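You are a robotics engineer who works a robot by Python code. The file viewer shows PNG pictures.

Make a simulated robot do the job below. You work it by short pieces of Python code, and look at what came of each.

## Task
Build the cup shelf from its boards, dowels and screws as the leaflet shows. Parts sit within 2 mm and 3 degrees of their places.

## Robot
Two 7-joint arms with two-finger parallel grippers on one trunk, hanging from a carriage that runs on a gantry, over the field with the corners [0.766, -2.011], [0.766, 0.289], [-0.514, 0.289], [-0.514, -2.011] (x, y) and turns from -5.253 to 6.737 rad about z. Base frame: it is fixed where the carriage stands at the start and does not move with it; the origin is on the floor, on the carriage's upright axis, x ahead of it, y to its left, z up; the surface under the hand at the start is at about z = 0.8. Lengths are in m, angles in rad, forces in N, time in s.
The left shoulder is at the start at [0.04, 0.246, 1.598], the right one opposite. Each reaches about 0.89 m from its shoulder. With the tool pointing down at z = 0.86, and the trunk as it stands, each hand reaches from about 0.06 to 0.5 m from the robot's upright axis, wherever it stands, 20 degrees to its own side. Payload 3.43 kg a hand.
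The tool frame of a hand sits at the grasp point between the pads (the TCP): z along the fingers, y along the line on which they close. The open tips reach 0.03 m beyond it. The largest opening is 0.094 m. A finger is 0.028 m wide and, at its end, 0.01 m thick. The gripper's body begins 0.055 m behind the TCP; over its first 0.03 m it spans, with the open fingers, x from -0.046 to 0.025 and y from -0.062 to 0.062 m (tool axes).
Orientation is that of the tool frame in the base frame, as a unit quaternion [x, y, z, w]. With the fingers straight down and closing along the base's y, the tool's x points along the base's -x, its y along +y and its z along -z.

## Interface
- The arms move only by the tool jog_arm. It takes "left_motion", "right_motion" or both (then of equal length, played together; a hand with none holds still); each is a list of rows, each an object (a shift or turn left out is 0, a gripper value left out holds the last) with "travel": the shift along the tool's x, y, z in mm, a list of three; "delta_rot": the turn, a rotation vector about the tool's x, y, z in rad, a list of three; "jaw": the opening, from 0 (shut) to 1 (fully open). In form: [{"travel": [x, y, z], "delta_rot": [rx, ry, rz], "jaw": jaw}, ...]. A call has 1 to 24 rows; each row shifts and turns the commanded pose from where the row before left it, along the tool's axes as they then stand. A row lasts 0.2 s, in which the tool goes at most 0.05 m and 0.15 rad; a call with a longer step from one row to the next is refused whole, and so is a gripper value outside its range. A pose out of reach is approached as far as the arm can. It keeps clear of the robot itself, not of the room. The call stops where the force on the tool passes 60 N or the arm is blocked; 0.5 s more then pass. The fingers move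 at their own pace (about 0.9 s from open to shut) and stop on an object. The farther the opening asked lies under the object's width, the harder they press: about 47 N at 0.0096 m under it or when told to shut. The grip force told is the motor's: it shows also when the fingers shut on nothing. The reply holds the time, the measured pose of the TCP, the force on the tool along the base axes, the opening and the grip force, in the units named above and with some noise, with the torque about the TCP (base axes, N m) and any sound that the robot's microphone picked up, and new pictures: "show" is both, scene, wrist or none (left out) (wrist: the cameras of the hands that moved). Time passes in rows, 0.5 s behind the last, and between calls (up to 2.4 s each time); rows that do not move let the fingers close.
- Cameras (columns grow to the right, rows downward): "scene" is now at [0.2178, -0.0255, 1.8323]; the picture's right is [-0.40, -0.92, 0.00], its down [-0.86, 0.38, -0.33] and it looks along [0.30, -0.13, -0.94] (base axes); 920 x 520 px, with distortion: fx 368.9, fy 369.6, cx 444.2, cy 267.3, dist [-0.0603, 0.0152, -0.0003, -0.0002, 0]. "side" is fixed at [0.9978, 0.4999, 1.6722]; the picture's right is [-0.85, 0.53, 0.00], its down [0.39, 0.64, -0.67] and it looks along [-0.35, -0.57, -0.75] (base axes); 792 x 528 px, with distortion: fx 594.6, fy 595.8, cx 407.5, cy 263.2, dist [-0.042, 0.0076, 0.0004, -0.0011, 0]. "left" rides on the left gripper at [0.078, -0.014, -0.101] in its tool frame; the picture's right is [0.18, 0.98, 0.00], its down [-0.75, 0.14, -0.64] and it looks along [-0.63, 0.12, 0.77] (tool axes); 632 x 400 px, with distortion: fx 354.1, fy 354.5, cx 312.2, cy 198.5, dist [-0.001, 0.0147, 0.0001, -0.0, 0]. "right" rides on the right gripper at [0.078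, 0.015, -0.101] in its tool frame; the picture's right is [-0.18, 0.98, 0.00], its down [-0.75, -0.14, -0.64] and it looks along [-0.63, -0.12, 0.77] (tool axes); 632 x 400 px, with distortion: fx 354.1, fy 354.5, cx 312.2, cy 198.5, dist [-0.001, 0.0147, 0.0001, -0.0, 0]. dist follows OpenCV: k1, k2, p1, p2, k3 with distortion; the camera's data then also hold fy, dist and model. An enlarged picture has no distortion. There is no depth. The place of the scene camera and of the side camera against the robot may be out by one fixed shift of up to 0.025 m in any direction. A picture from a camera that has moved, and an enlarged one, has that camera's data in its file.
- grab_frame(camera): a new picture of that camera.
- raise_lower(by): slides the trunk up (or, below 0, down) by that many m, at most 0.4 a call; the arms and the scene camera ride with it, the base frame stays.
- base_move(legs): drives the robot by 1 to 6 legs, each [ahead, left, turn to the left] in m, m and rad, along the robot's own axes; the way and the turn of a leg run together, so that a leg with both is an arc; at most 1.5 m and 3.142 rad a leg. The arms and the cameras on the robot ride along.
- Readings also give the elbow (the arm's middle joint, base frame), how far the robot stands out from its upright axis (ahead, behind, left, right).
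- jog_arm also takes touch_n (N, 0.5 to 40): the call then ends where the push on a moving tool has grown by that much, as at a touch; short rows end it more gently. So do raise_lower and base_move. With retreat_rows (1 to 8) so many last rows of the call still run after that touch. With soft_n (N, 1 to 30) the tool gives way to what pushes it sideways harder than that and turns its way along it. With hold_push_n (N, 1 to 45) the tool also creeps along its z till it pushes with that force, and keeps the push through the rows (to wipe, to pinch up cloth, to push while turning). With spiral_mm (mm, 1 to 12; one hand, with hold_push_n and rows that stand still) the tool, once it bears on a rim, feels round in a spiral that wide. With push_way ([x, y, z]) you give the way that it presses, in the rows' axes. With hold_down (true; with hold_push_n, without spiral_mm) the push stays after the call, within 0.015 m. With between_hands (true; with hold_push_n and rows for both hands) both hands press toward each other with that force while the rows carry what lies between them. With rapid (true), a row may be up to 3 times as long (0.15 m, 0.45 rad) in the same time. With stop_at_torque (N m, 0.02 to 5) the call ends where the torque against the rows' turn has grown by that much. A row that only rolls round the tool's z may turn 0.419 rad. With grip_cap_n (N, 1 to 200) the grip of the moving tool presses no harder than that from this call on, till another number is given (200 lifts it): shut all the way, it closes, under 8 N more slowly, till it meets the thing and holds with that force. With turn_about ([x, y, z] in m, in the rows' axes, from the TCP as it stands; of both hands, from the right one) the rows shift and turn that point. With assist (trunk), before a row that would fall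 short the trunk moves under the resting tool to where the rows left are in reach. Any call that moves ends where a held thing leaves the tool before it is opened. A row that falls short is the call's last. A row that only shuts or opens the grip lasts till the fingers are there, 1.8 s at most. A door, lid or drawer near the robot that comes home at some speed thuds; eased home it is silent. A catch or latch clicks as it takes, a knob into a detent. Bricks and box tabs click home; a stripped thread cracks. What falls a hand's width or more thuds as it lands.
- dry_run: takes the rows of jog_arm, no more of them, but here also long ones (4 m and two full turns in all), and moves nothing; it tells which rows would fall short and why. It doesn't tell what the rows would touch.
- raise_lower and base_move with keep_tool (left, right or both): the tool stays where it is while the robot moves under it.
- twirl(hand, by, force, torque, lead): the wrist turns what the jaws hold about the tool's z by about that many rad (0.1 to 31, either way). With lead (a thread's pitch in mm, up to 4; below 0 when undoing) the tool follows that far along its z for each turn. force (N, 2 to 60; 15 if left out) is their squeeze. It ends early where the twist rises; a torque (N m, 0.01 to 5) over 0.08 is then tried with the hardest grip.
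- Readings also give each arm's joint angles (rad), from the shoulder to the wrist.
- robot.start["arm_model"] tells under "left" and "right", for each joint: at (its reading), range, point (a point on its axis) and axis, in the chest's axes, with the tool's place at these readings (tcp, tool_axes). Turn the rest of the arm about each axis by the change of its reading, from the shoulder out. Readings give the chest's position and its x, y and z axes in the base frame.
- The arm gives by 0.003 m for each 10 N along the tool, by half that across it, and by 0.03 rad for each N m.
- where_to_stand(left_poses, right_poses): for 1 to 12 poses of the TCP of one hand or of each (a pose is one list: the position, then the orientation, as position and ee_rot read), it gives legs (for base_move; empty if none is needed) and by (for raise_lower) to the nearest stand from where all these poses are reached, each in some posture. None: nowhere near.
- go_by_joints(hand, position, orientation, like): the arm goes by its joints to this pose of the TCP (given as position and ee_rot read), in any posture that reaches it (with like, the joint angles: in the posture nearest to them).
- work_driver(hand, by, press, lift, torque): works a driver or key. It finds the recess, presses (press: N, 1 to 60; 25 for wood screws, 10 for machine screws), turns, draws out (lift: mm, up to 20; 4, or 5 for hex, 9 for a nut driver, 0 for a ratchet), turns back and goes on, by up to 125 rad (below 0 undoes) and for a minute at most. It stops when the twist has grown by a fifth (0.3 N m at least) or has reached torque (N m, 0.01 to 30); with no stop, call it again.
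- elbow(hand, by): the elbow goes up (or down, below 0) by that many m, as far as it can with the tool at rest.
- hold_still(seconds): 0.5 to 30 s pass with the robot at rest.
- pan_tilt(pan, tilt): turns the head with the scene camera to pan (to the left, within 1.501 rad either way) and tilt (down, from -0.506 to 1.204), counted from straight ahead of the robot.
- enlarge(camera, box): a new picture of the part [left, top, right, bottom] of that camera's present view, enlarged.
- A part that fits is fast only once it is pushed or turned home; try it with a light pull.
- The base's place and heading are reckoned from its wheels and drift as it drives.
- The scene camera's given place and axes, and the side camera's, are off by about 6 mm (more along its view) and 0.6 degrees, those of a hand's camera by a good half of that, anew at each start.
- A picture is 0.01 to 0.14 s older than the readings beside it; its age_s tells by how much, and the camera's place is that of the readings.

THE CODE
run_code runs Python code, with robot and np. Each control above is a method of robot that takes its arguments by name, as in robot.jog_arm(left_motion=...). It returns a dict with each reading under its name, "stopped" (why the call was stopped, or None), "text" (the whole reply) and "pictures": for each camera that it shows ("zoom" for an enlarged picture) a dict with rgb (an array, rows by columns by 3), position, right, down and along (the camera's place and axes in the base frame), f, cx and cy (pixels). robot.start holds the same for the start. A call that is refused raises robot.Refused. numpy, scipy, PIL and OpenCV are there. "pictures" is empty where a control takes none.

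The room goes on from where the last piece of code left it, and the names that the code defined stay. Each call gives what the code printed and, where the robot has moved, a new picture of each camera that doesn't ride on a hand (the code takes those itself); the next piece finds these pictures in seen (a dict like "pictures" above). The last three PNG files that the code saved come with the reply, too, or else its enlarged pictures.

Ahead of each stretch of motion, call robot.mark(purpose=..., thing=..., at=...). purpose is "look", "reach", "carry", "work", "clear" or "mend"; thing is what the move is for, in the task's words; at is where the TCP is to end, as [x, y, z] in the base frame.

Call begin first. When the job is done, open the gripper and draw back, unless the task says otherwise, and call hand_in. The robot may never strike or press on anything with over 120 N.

Request:
begin()

```text
The code runs in /workdir/runs/start0.
time: 0.0
left_position: [0.4866, 0.1214, 1.1485]
left_ee_rot: [0.0, 1.0, -0.001, 0.0]
left_wrist_force: [-0.5, 0.0, 1.2]
left_wrist_torque: [-0.01, 0.03, -0.02]
left_grip_width: 0.0938
left_grip_force: 0.1
left_joint angles: [0.222, -0.059, -0.271, 1.602, 0.01, -1.831, 0.267]
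left_elbow: [0.1442, 0.2175, 1.2764]
right_position: [0.4897, -0.3052, 1.0529]
right_ee_rot: [0.0, 1.0, 0.0, 0.0]
right_wrist_force: [-0.7, -0.3, -0.2]
right_wrist_torque: [-0.01, 0.01, 0.0]
right_grip_width: 0.0939
right_grip_force: 0.2
right_joint angles: [0.18, 0.024, 0.134, 1.396, -0.042, -1.578, -0.096]
right_elbow: [0.132, -0.2583, 1.2708]
trunk travel left (down, up): [-0.751, 0.03]
robot x, y, heading: [-0.0018, 0.0012, 0.0]
stands out: [0.535, 0.094, 0.307, 0.367]
chest position: [-0.0002, -0.0001, 1.5985]
chest axes: [[1.0, 0.0, 0.0], [0.0, 1.0, 0.0], [0.0, 0.0, 1.0]]
head pan, tilt: [-0.414, 1.237]
at 0 s; pictures: scene, side
```

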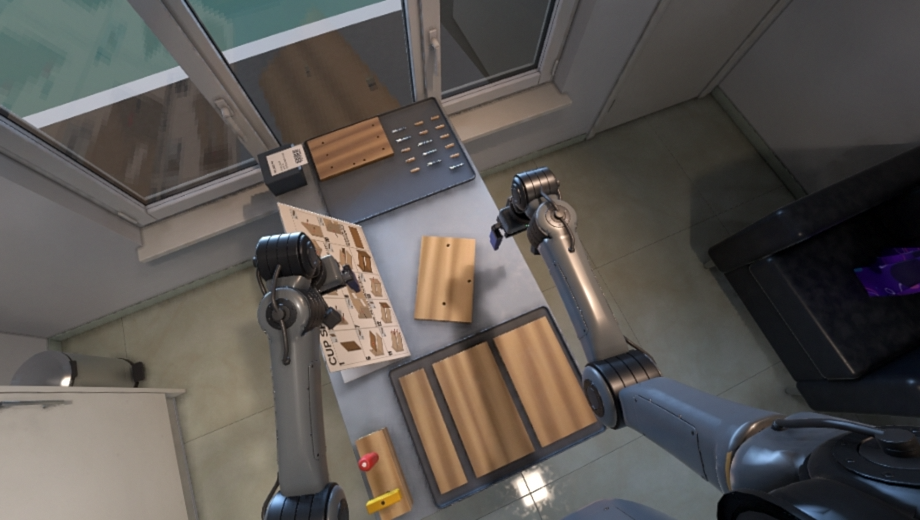

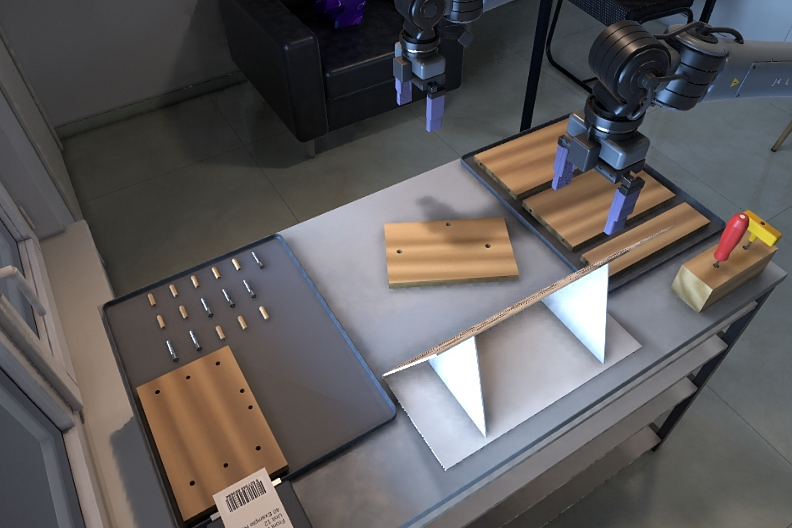

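```python
import pprint
print(robot.start.keys())
pprint.pprint(robot.start['arm_model'])
print({k:(v if k!='rgb' else v.shape) for k,v in robot.start['pictures']['scene'].items()})
r=robot.enlarge(camera='scene',box=[260,190,430,390])
print(r['text'])
```

```text
dict_keys(['stopped', 'text', 'time', 'left_position', 'left_ee_rot', 'left_wrist_force', 'left_wrist_torque', 'left_grip_width', 'left_grip_force', 'left_joint angles', 'left_elbow', 'right_position', 'right_ee_rot', 'right_wrist_force', 'right_wrist_torque', 'right_grip_width', 'right_grip_force', 'right_joint angles', 'right_elbow', 'trunk travel left (down, up)', 'robot x, y, heading', 'stands out', 'chest position', 'chest axes', 'head pan, tilt', 'pictures', 'arm_model'])
{'left': {'at': [0.22166,
                 -0.05952,
                 -0.27018,
                 1.60204,
                 0.01047,
                 -1.83137,
                 0.26634],
          'axis': [[0.0, -1.0, 0.0],
                   [0.9755, 0.0, 0.2198],
                   [-0.2194, 0.0595, 0.9738],
                   [-0.273, -0.962, -0.0027],
                   [-0.2486, 0.0678, 0.9662],
                   [-0.2632, -0.9647, 0.0],
                   [0.0, 0.0, 1.0]],
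          'point': [[0.04, 0.1732, 0.0],
                    [0.04, 0.2462, 0.0],
                    [0.0623, 0.2401, -0.099],
                    [0.1436, 0.2177, -0.3228],
                    [0.4145, 0.1407, -0.2801],
                    [0.4873, 0.1209, -0.2599],
                    [0.4873, 0.1209, -0.3149]],
          'range': [[-1.15192, 2.96706],
                    [-0.40143, 2.56563],
                    [-2.56563, 2.56563],
                    [0.03491, 2.51327],
                    [-1.46608, 1.46608],
                    [-2.00713, 2.00713],
                    [-3.00197, 3.00197]],
          'slides': [False, False, False, False, False, False, False],
          'tcp': [0.4873, 0.1209, -0.4499],
          'tool_axes': [[-1.0, 0.0, 0.0], [0.0, 1.0, 0.0], [0.0, 0.0, -1.0]]},
 'right': {'at': [0.17925,
                  0.02478,
                  0.13474,
                  1.39661,
                  -0.04154,
                  -1.57743,
                  -0.09547],
           'axis': [[0.0, -1.0, 0.0],
                    [-0.984, 0.0, -0.1783],
                    [0.1782, -0.0248, -0.9837],
                    [-0.1366, -0.9906, 0.0002],
                    [0.0066, -0.0011, -1.0],
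                    [-0.0954, -0.9954, 0.0005],
                    [-0.0001, -0.0005, -1.0]],
           'point': [[0.04, -0.1732, 0.0],
                     [0.04, -0.2462, 0.0],
                     [0.0581, -0.2487, -0.1],
                     [0.1309, -0.2588, -0.3276],
                     [0.4114, -0.2975, -0.357],
                     [0.4892, -0.3049, -0.3565],
                     [0.4892, -0.3049, -0.4115]],
           'range': [[-1.15192, 2.96706],
                     [-0.40143, 2.56563],
                     [-2.56563, 2.56563],
                     [0.03491, 2.51327],
                     [-1.46608, 1.46608],
                     [-2.00713, 2.00713],
                     [-3.00197, 3.00197]],
           'slides': [False, False, False, False, False, False, False],
           'tcp': [0.4892, -0.305, -0.5465],
           'tool_axes': [[-1.0, 0.0, 0.0001],
                         [0.0, 1.0, -0.0005],
                         [-0.0001, -0.0005, -1.0]]}}
{'position': array([ 0.2178, -0.0255,  1.8323]), 'right': array([-0.4026, -0.9154,  0.    ]), 'down': array([-0.8648,  0.3803, -0.3278]), 'along': array([ 0.3   , -0.132 , -0.9448]), 'f': 368.9, 'cx': 444.2, 'cy': 267.3, 'fy': 369.6, 'dist': array([-0.0603,  0.0152, -0.0003, -0.0002,  0.    ]), 'model': 'radial', 'age_s': 0.043, 'rgb': (520, 920, 3)}
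2.54 times; it has an f, cx and cy of its own
at 0 s; pictures: 002_zoom.png
```

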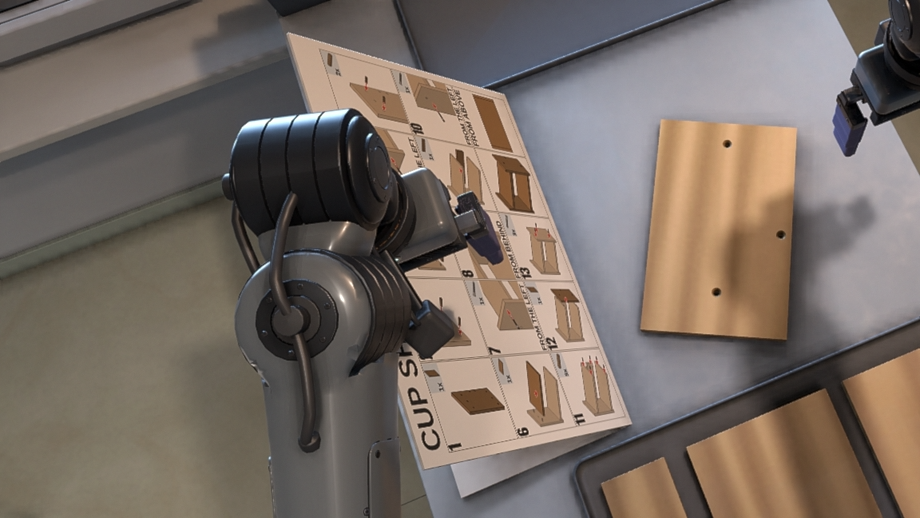

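```python
from PIL import Image
import cv2, os
def save(p,name):
    Image.fromarray(p['rgb'] if isinstance(p,dict) else p).save(name)
a=robot.grab_frame(camera='left'); b=robot.grab_frame(camera='right')
print(a['text']); print(a['pictures'].keys())
save(a['pictures']['left'],'l.png'); save(b['pictures']['right'],'r.png')
print({k:v for k,v in b['pictures']['right'].items() if k!='rgb'})
print(os.listdir('.'))
```

```text
taken
dict_keys(['left'])
{'position': array([ 0.4132, -0.2908,  1.1536]), 'right': array([ 1.854e-01,  9.827e-01, -6.000e-04]), 'down': array([ 0.7537, -0.1419,  0.6416]), 'along': array([ 0.6305, -0.1194, -0.767 ]), 'f': 354.1, 'cx': 312.2, 'cy': 198.5, 'fy': 354.5, 'dist': array([-0.001 ,  0.0147,  0.0001, -0.    ,  0.    ]), 'model': 'radial', 'age_s': 0.05}
['now.json', '.link', 'r.png', '.new', '.mark', '.shown', 'l.png', 'printed.txt', 'pics']
at 0 s; pictures: l.png, r.png
```

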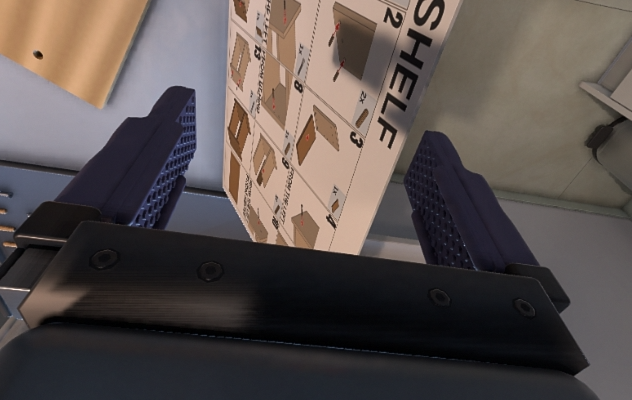

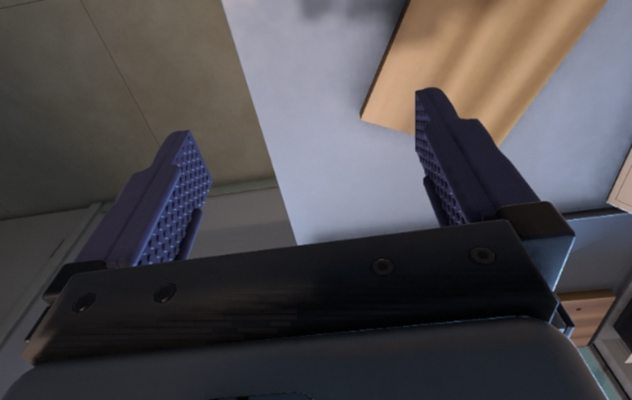

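```python
Z={}
def zoom(cam,box,name=None):
    r=robot.enlarge(camera=cam,box=[int(v) for v in box])
    p=r['pictures']['zoom']
    if name: 
        Z[name]=p; save(p,name+'.png')
    return p
zoom('side',[120,230,300,380],'s_hw')
zoom('side',[360,190,540,310],'s_side1')
zoom('side',[450,110,740,303],'s_boards')
print({k:(v if k!='rgb' else v.shape) for k,v in Z['s_hw'].items()})
```

```text
{'position': array([0.9978, 0.4999, 1.6722]), 'right': array([-0.8511,  0.5251,  0.    ]), 'down': array([ 0.3917,  0.635 , -0.6659]), 'along': array([-0.3496, -0.5667, -0.7461]), 'f': 2061.0, 'cx': 1085.5, 'cy': 115.8, 'age_s': 0.095, 'rgb': (524, 792, 3)}
at 0 s; pictures: s_hw.png, s_side1.png, s_boards.png
```

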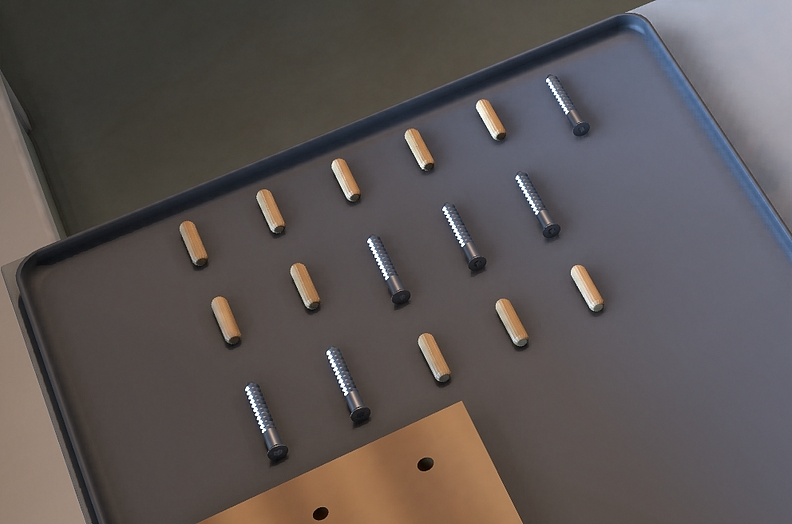

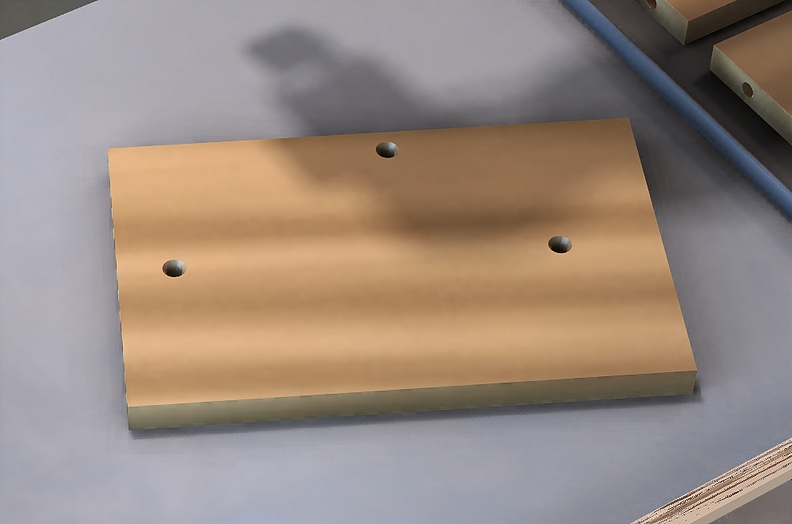

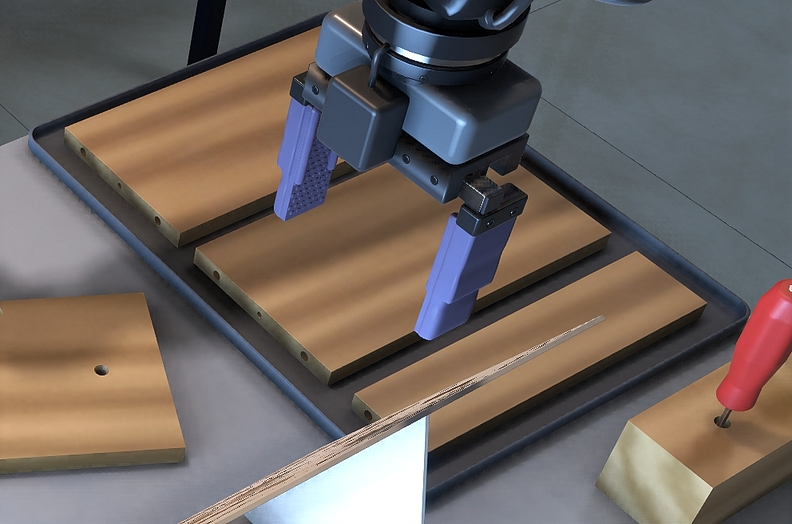

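```python
zoom('side',[650,190,792,320],'s_tools')
zoom('scene',[295,95,485,205],'h_tray')
zoom('scene',[335,410,455,520],'h_tools')
```

```text
at 0 s; pictures: s_tools.png, h_tray.png, h_tools.png
```

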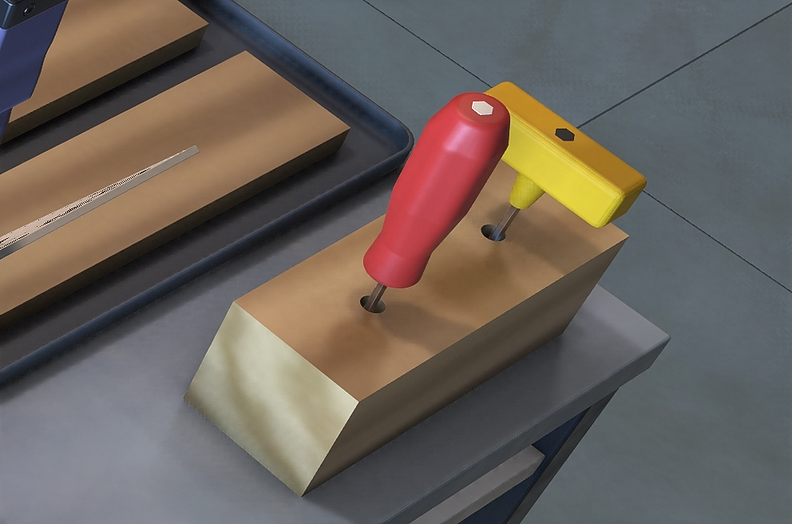

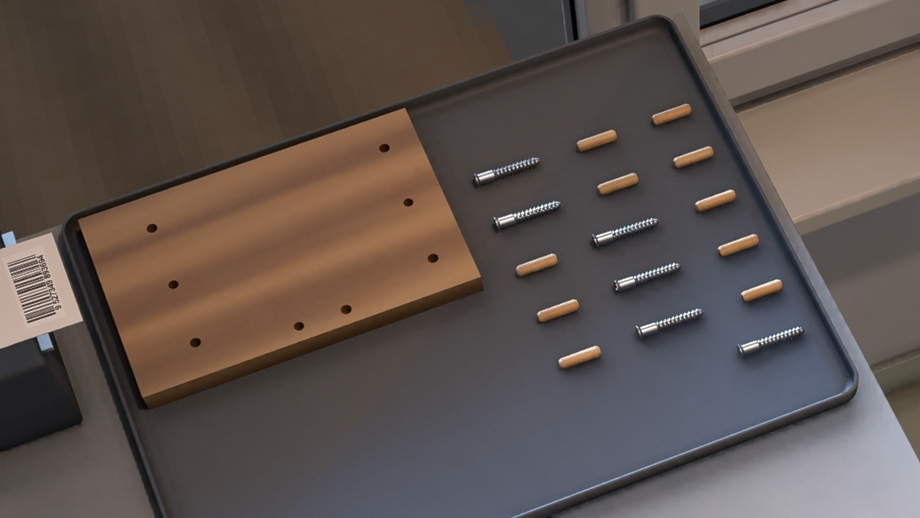

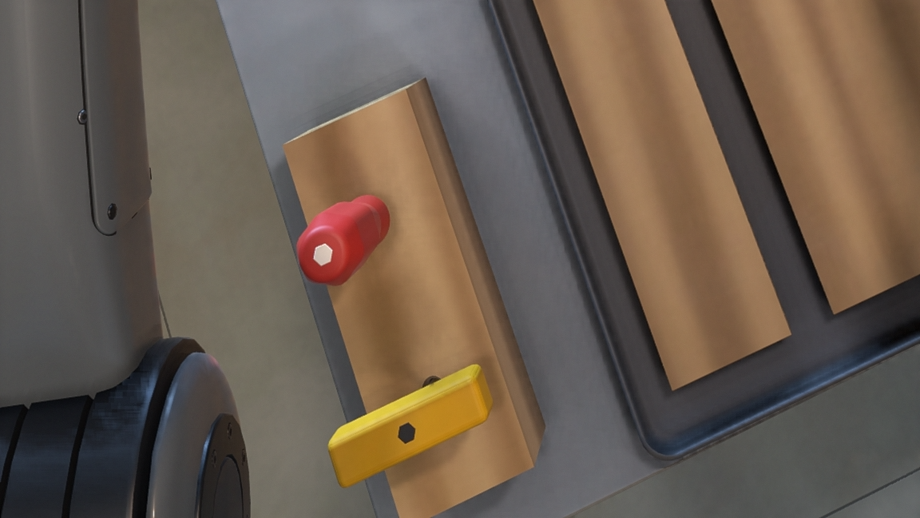

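```python
def rot(p,k): return np.ascontiguousarray(np.rot90(p['rgb'],k))
p=zoom('scene',[320,300,420,380],'h_l1'); save(rot(p,-1),'h_l1.png')
p=zoom('scene',[320,245,410,320],'h_l2'); save(rot(p,-1),'h_l2.png')
p=zoom('scene',[275,195,385,270],'h_l3'); save(rot(p,-1),'h_l3.png')
```

```text
at 0 s; pictures: h_l1.png, h_l2.png, h_l3.png
```

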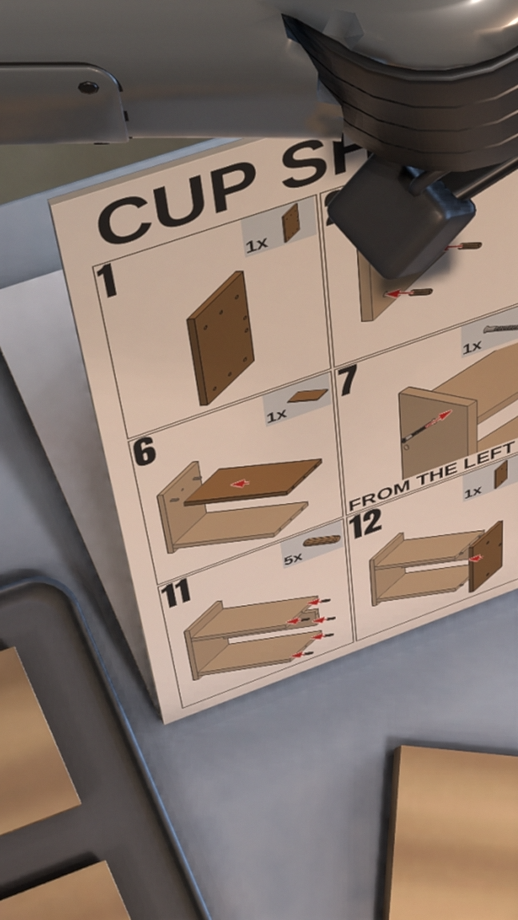

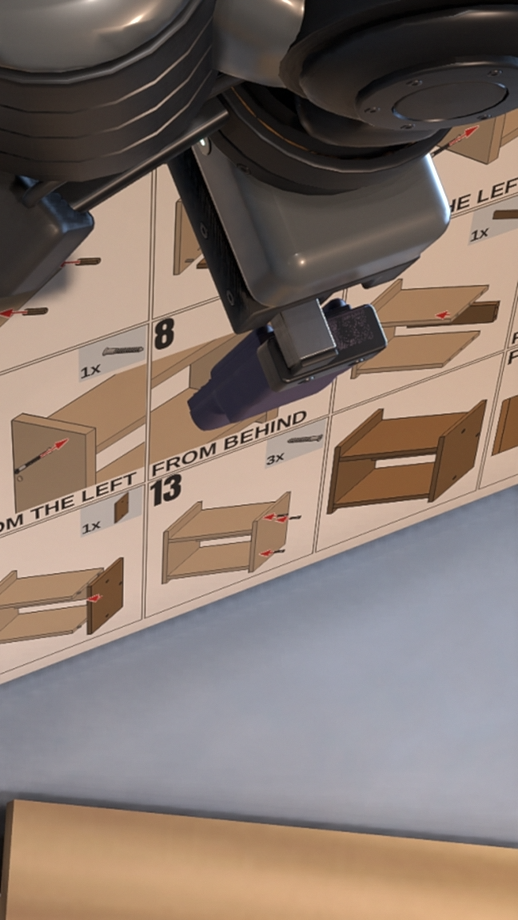

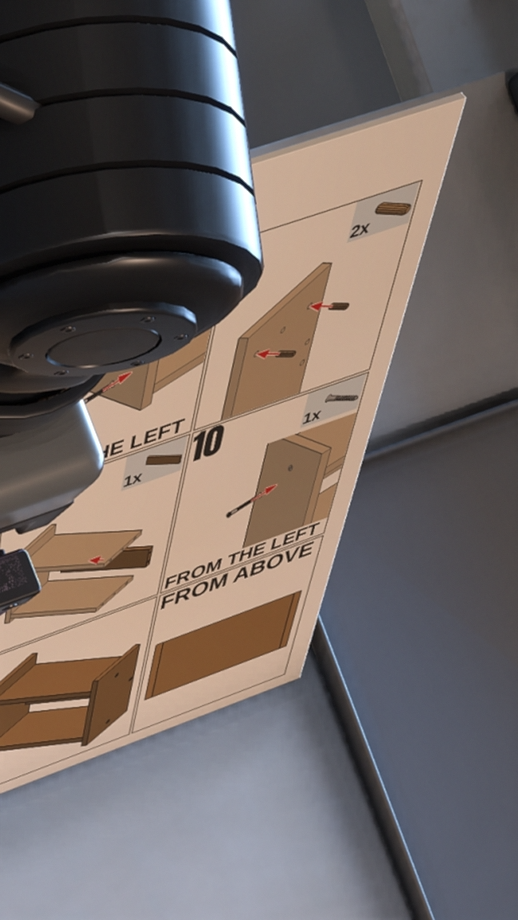

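```python
p=zoom('left',[220,0,420,127],'l_l1'); save(rot(p,1),'l_l1.png')
p=zoom('left',[210,90,400,215],'l_l2'); save(rot(p,1),'l_l2.png')
p=zoom('left',[215,160,375,262],'l_l3'); save(rot(p,1),'l_l3.png')
```

```text
at 0 s; pictures: l_l1.png, l_l2.png, l_l3.png
```

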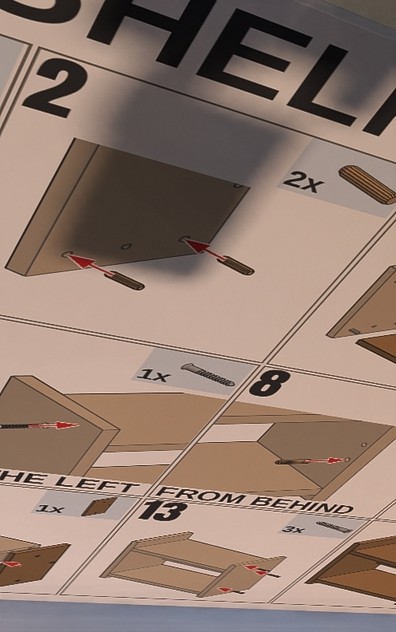

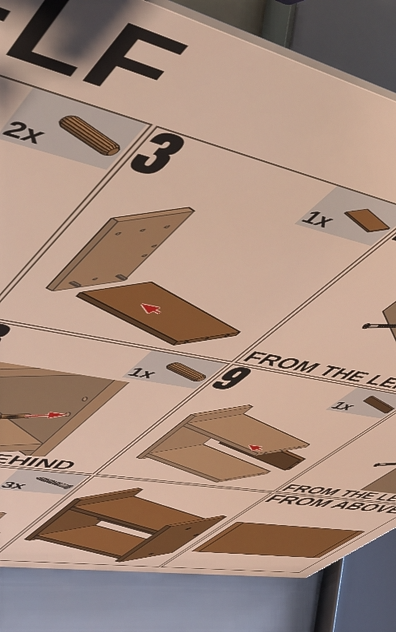

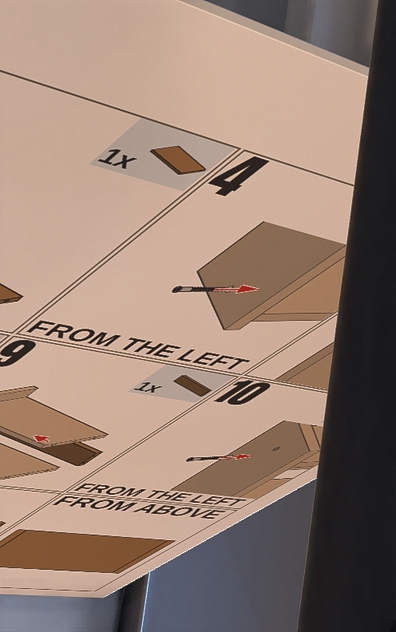

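```python
import time
from scipy.spatial.transform import Rotation as Rot
from scipy.optimize import least_squares
np.set_printoptions(precision=4,suppress=True,linewidth=160)
def Kd(p):
    K=np.array([[p['f'],0,p['cx']],[0,p.get('fy',p['f']),p['cy']],[0,0,1.]])
    return K,np.array(p.get('dist',np.zeros(5)),float)
def RC(p):
    R=np.array([p['right'],p['down'],p['along']],float)
    U,_,Vt=np.linalg.svd(R); return U@Vt, np.array(p['position'],float)
def ray(p,uv):
    K,d=Kd(p); R,C=RC(p)
    n=cv2.undistortPoints(np.array(uv,float).reshape(-1,1,2),K,d).reshape(-1,2)
    v=np.c_[n,np.ones(len(n))]@R
    v/=np.linalg.norm(v,axis=1)[:,None]
    return C,(v[0] if np.ndim(uv)==1 else v)
def proj(p,X):
    K,d=Kd(p); R,C=RC(p)
    Y=(np.array(X,float).reshape(-1,3)-C)@R.T
    uv=cv2.projectPoints(Y,np.zeros(3),np.zeros(3),K,d)[0].reshape(-1,2)
    return uv[0] if np.ndim(X)==1 else uv
def onplane(p,uv,P0,n):
    C,v=ray(p,uv); n=np.array(n,float)
    t=((np.array(P0)-C)@n)/(v@n)
    return C+(v*t if np.ndim(uv)==1 else v*t[:,None])
def onz(p,uv,z): return onplane(p,uv,[0,0,z],[0,0,1])
def tri(*obs):
    A=np.zeros((3,3));b=np.zeros(3);L=[]
    for p,uv in obs:
        C,v=ray(p,uv); M=np.eye(3)-np.outer(v,v); A+=M;b+=M@C;L.append((M,C))
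    X=np.linalg.solve(A,b)
    return X,max(np.linalg.norm(M@(X-C)) for M,C in L)
S0=robot.start['pictures']
# leaflet corners: pixel coordinates from rotated images -> unrotated
def unrot_m1(p,uv):  # image was rot90 k=-1
    H,W=p['rgb'].shape[:2]; return np.array([uv[1],H-1-uv[0]],float)
c_tl=(Z['h_l1'],unrot_m1(Z['h_l1'],(49,203))); c_bl=(Z['h_l1'],unrot_m1(Z['h_l1'],(164,723)))
c_tr=(Z['h_l3'],unrot_m1(Z['h_l3'],(465,97))); c_br=(Z['h_l3'],unrot_m1(Z['h_l3'],(301,677)))
for c in (c_tl,c_bl,c_tr,c_br): print(proj(S0['scene'],onz(*c,0.8)), onz(*c,0.8))
print(tri(c_tr,(S0['side'],(383,375))))
print(tri(c_tl,(Z['s_tools'],(198,148))))
```

```text
[330.1064 372.5226] [0.3936 0.2363 0.8   ]
[410.6404 355.2143] [0.3492 0.0173 0.8   ]
[277.7571 202.5053] [0.9603 0.2295 0.8   ]
[360.8952 225.9006] [0.7732 0.0117 0.8   ]
(array([0.8107, 0.1639, 1.0239]), np.float64(0.014660723281890081))
(array([0.3457, 0.1753, 1.0626]), np.float64(0.006375381112111155))
at 0 s; pictures: none, as the robot has not moved
```

```python
def norm_xy(p,uv):
    K,d=Kd(p); return cv2.undistortPoints(np.array(uv,float).reshape(-1,1,2),K,d).reshape(-1,2)
LW,LH=2100,1485
src=np.array([norm_xy(*c)[0] for c in (c_tl,c_tr,c_br,c_bl)],np.float32)
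Hl=cv2.getPerspectiveTransform(np.float32([[0,0],[LW,0],[LW,LH],[0,LH]]),src)
def rectify(pics,H,W=LW,Hh=LH):
    out=np.zeros((Hh,W,3),np.uint8)
    for p in pics:
        K,_=Kd(p); M=K@H
        im=cv2.warpPerspective(p['rgb'],M,(W,Hh),flags=cv2.WARP_INVERSE_MAP|cv2.INTER_CUBIC)
        m=cv2.warpPerspective(np.ones(p['rgb'].shape[:2],np.uint8)*255,M,(W,Hh),flags=cv2.WARP_INVERSE_MAP)>254
        out[m]=im[m]
    return out
ps=[zoom('scene',b) for b in ([270,195,400,268],[270,240,400,313],[290,280,420,353],[300,310,430,383])]
page=rectify(ps,Hl); save(page,'page_h.png')
# pose of leaflet
for asp in (1.3,1.414,1.5,1.6):
    obj=np.array([[0,0,0],[0.42,0,0],[0.42,0.42/asp,0],[0,0.42/asp,0]])
    ok,rv,tv=cv2.solvePnP(obj,src.astype(float),np.eye(3),None,flags=cv2.SOLVEPNP_IPPE)
    R,C=RC(S0['scene']); P=(obj@cv2.Rodrigues(rv)[0].T+tv.ravel())@R+C
    e=cv2.projectPoints(obj,rv,tv,np.eye(3),None)[0].reshape(-1,2)-src
    print(asp,np.abs(e).max(),P)
```

```text
1.3 0.0030256307991020637 [[0.3472 0.1703 1.0561]
 [0.7668 0.1627 1.0736]
 [0.7759 0.0116 0.7881]
 [0.3563 0.0193 0.7706]]
1.414 0.0002956437766791775 [[0.3489 0.1693 1.0645]
 [0.7688 0.1638 1.0659]
 [0.7677 0.0113 0.8109]
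 [0.3477 0.0169 0.8095]]
1.5 0.0024210105233279378 [[0.3493 0.1679 1.0736]
 [0.7691 0.1641 1.0621]
 [0.7614 0.0112 0.8277]
 [0.3415 0.015  0.8391]]
1.6 0.004550637999102214 [[0.349  0.1655 1.0871]
 [0.7682 0.1638 1.0601]
 [0.7538 0.011  0.8471]
 [0.3347 0.0127 0.8741]]
at 0 s; pictures: none, as the robot has not moved
```

```python
LP=np.array([[0.3489,0.1693,1.0645],[0.7688,0.1638,1.0659],[0.7677,0.0113,0.8109],[0.3477,0.0169,0.8095]])
def Hplane(p,O,ex,ey):
    R,C=RC(p); return np.c_[R@ex,R@ey,R@(O-C)]
ps2=[zoom('left',b) for b in ([220,150,400,264],[220,75,420,200],[220,0,430,130])]
O=LP[0];ex=(LP[1]-LP[0])/LW;ey=(LP[3]-LP[0])/LH
page2=rectify(ps2,Hplane(ps2[0],O,ex,ey)); save(page2,'page_l.png'); save(page,'page_h2.png')
```

```text
at 0 s; pictures: none, as the robot has not moved
```

View /workdir/runs/start0/page_h.png

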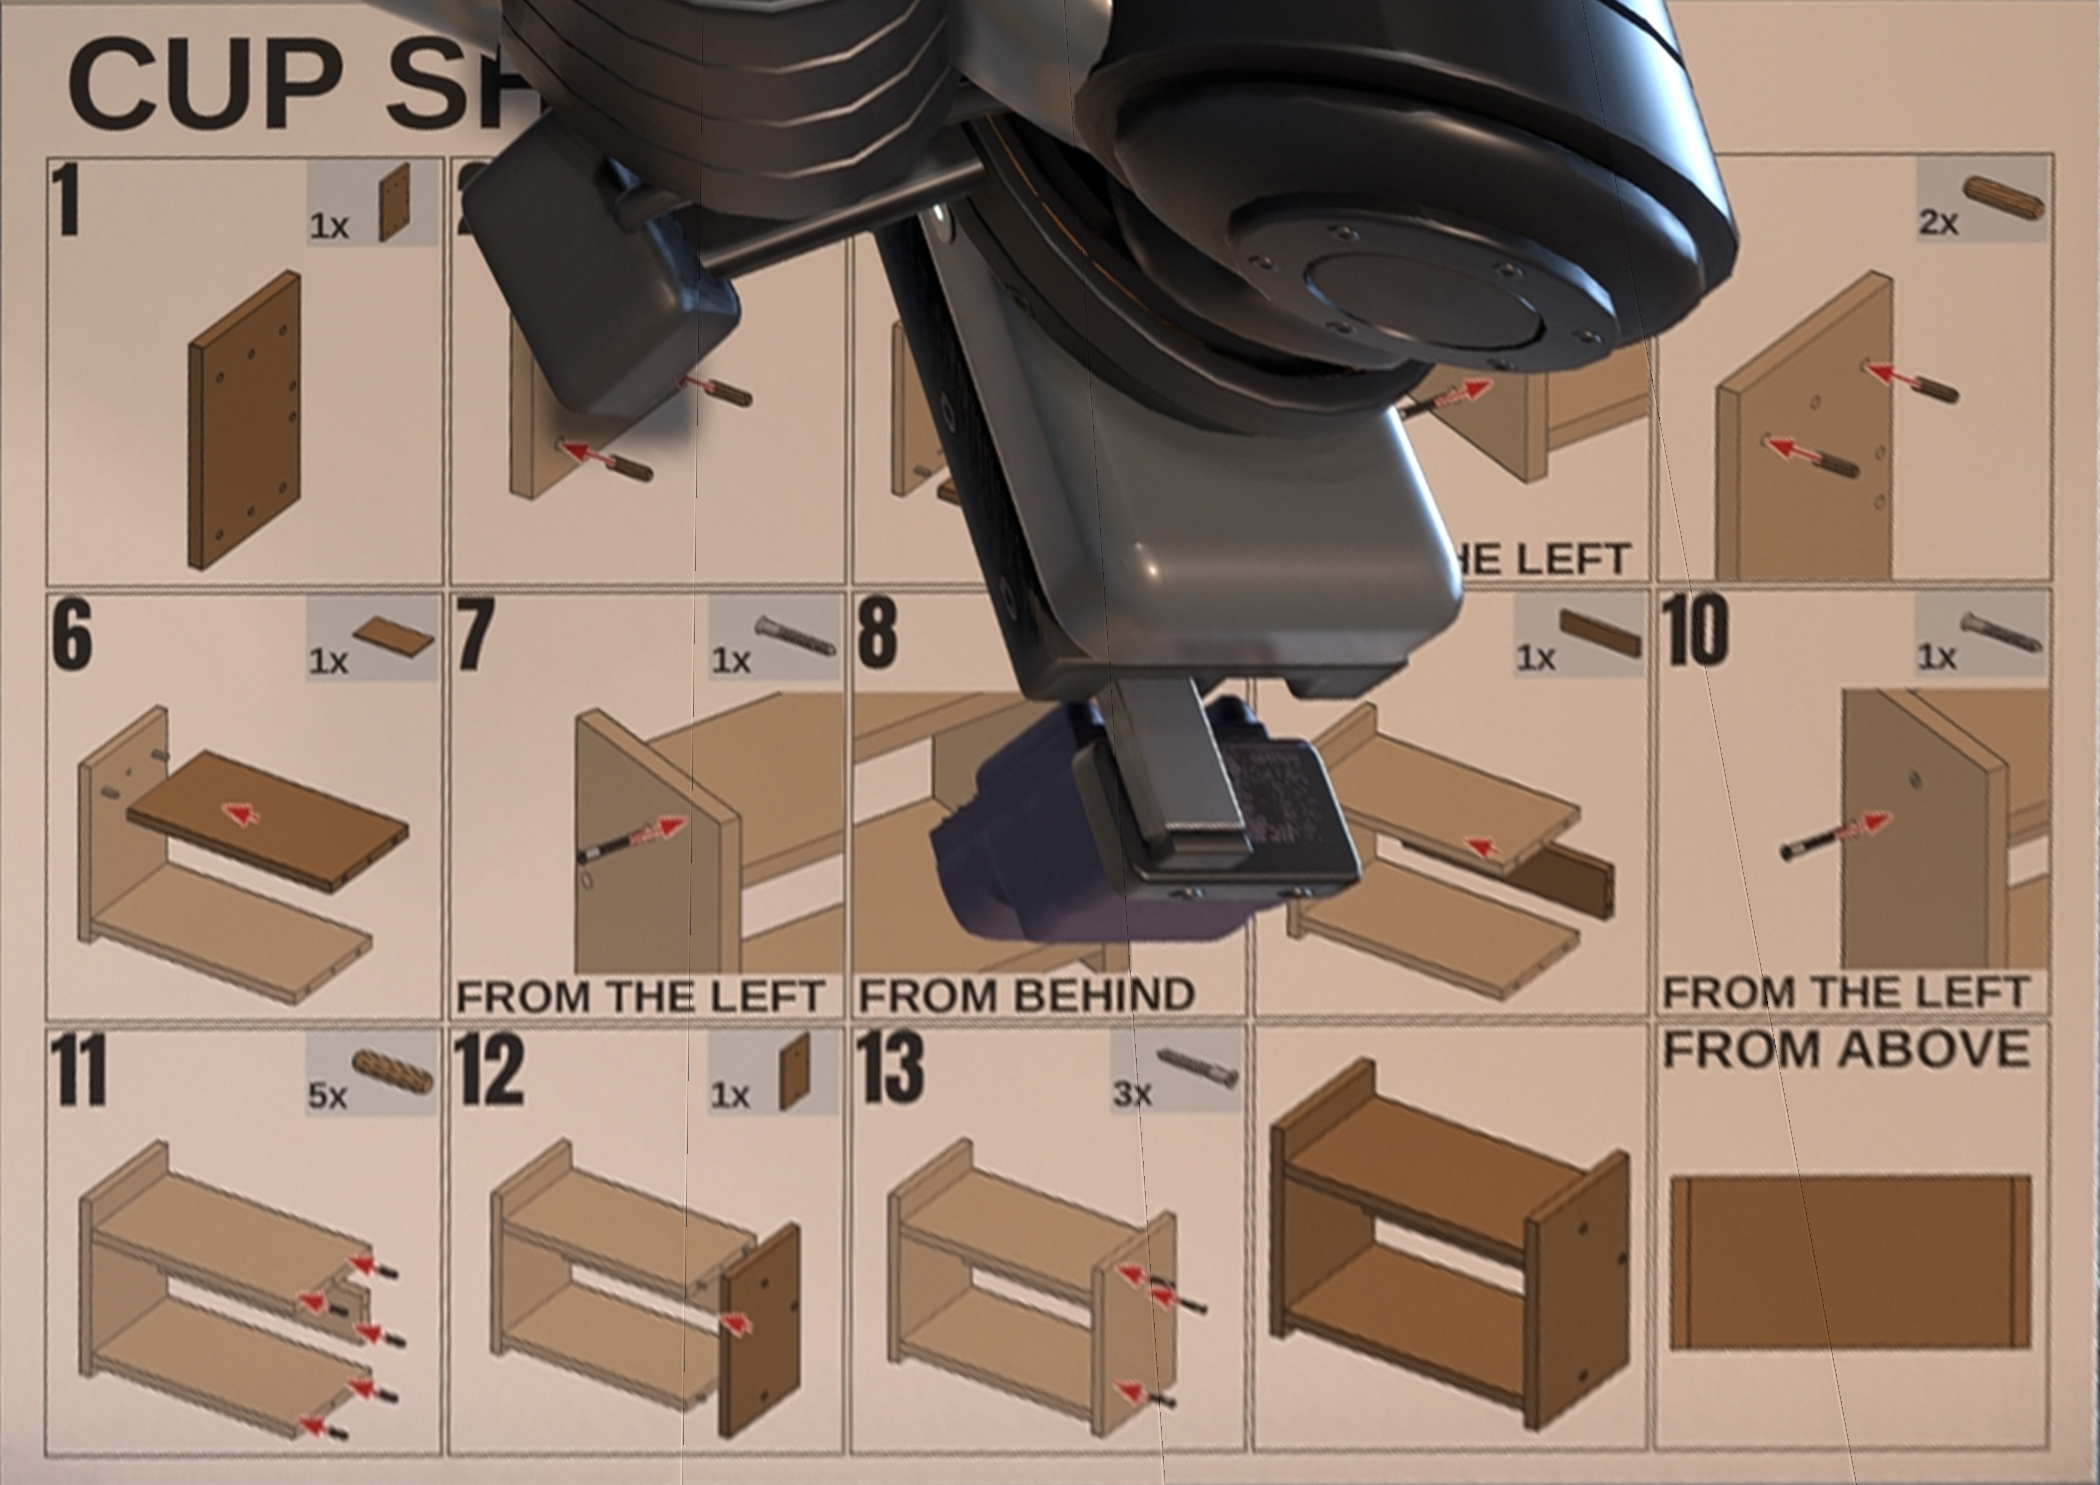

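View /workdir/runs/start0/page_l.png

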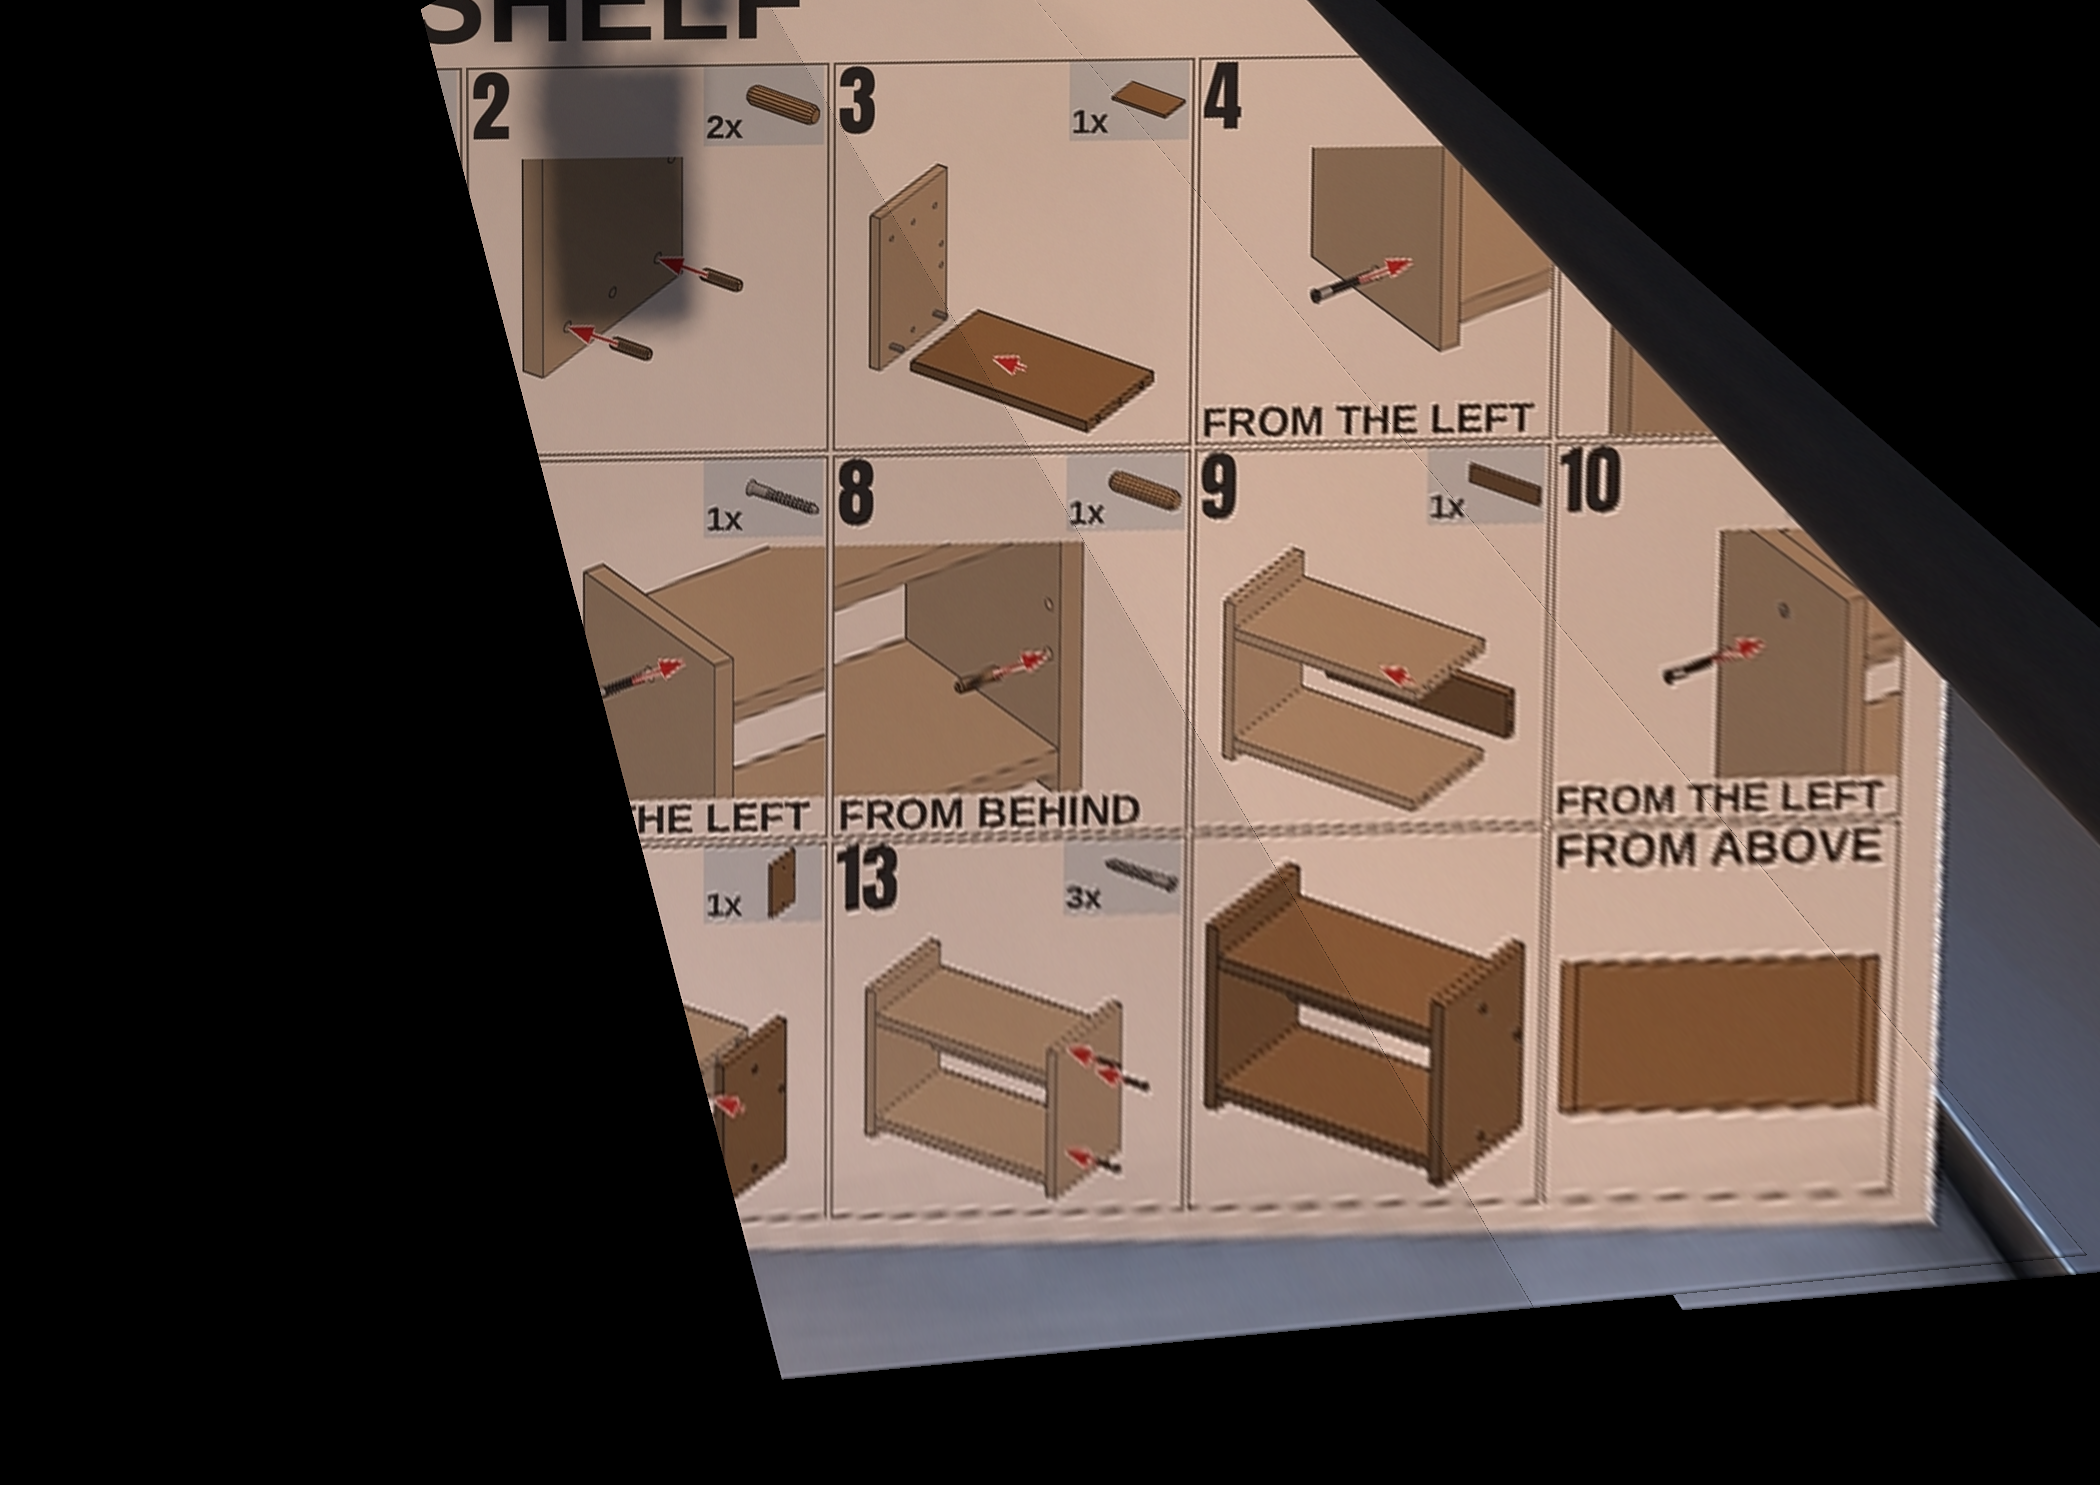

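```python
def ortho(pics,z,x0,x1,y0,y1,res=0.001,grid=0.1):
    # image: right = +x, up = +y
    xs=np.arange(x0,x1,res); ys=np.arange(y1,y0,-res)
    X,Y=np.meshgrid(xs,ys); P=np.c_[X.ravel(),Y.ravel(),np.full(X.size,z)]
    out=np.zeros((len(ys),len(xs),3),np.uint8)
    for p in pics:
        K,d=Kd(p);R,C=RC(p);Q=(P-C)@R.T; n=Q[:,:2]/Q[:,2:]
        r2=(n**2).sum(1); k=1+d[0]*r2+d[1]*r2**2
        u=(K[0,0]*n[:,0]*k+K[0,2]).reshape(X.shape).astype(np.float32); v=(K[1,1]*n[:,1]*k+K[1,2]).reshape(X.shape).astype(np.float32)
        im=cv2.remap(p['rgb'],u,v,cv2.INTER_CUBIC)
        h,w=p['rgb'].shape[:2]; m=(u>=0)&(u<=w-1)&(v>=0)&(v<=h-1)&(Q[:,2].reshape(X.shape)>0)
        out[m]=im[m]
    if grid:
        for gx in np.arange(np.ceil(x0/grid)*grid,x1,grid):
            i=int(round((gx-x0)/res)); cv2.line(out,(i,0),(i,out.shape[0]),(0,255,0),1); cv2.putText(out,'%.2f'%gx,(i+2,12),0,0.45,(255,255,0),1)
        for gy in np.arange(np.ceil(y0/grid)*grid,y1,grid):
            j=int(round((y1-gy)/res)); cv2.line(out,(0,j),(out.shape[1],j),(0,255,0),1); cv2.putText(out,'%.2f'%gy,(2,j-2),0,0.45,(255,255,0),1)
    return out
hz=[S0['scene']]+[zoom('scene',b) for b in ([250,80,500,222],[280,190,560,348],[330,300,620,464],[330,380,580,520])]
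save(ortho(hz,0.81,-0.1,1.3,-0.5,0.4),'o_h.png')
save(ortho([S0['side']],0.81,-0.1,1.3,-0.5,0.4),'o_s.png')
```

```text
at 0 s; pictures: o_h.png, o_s.png
```

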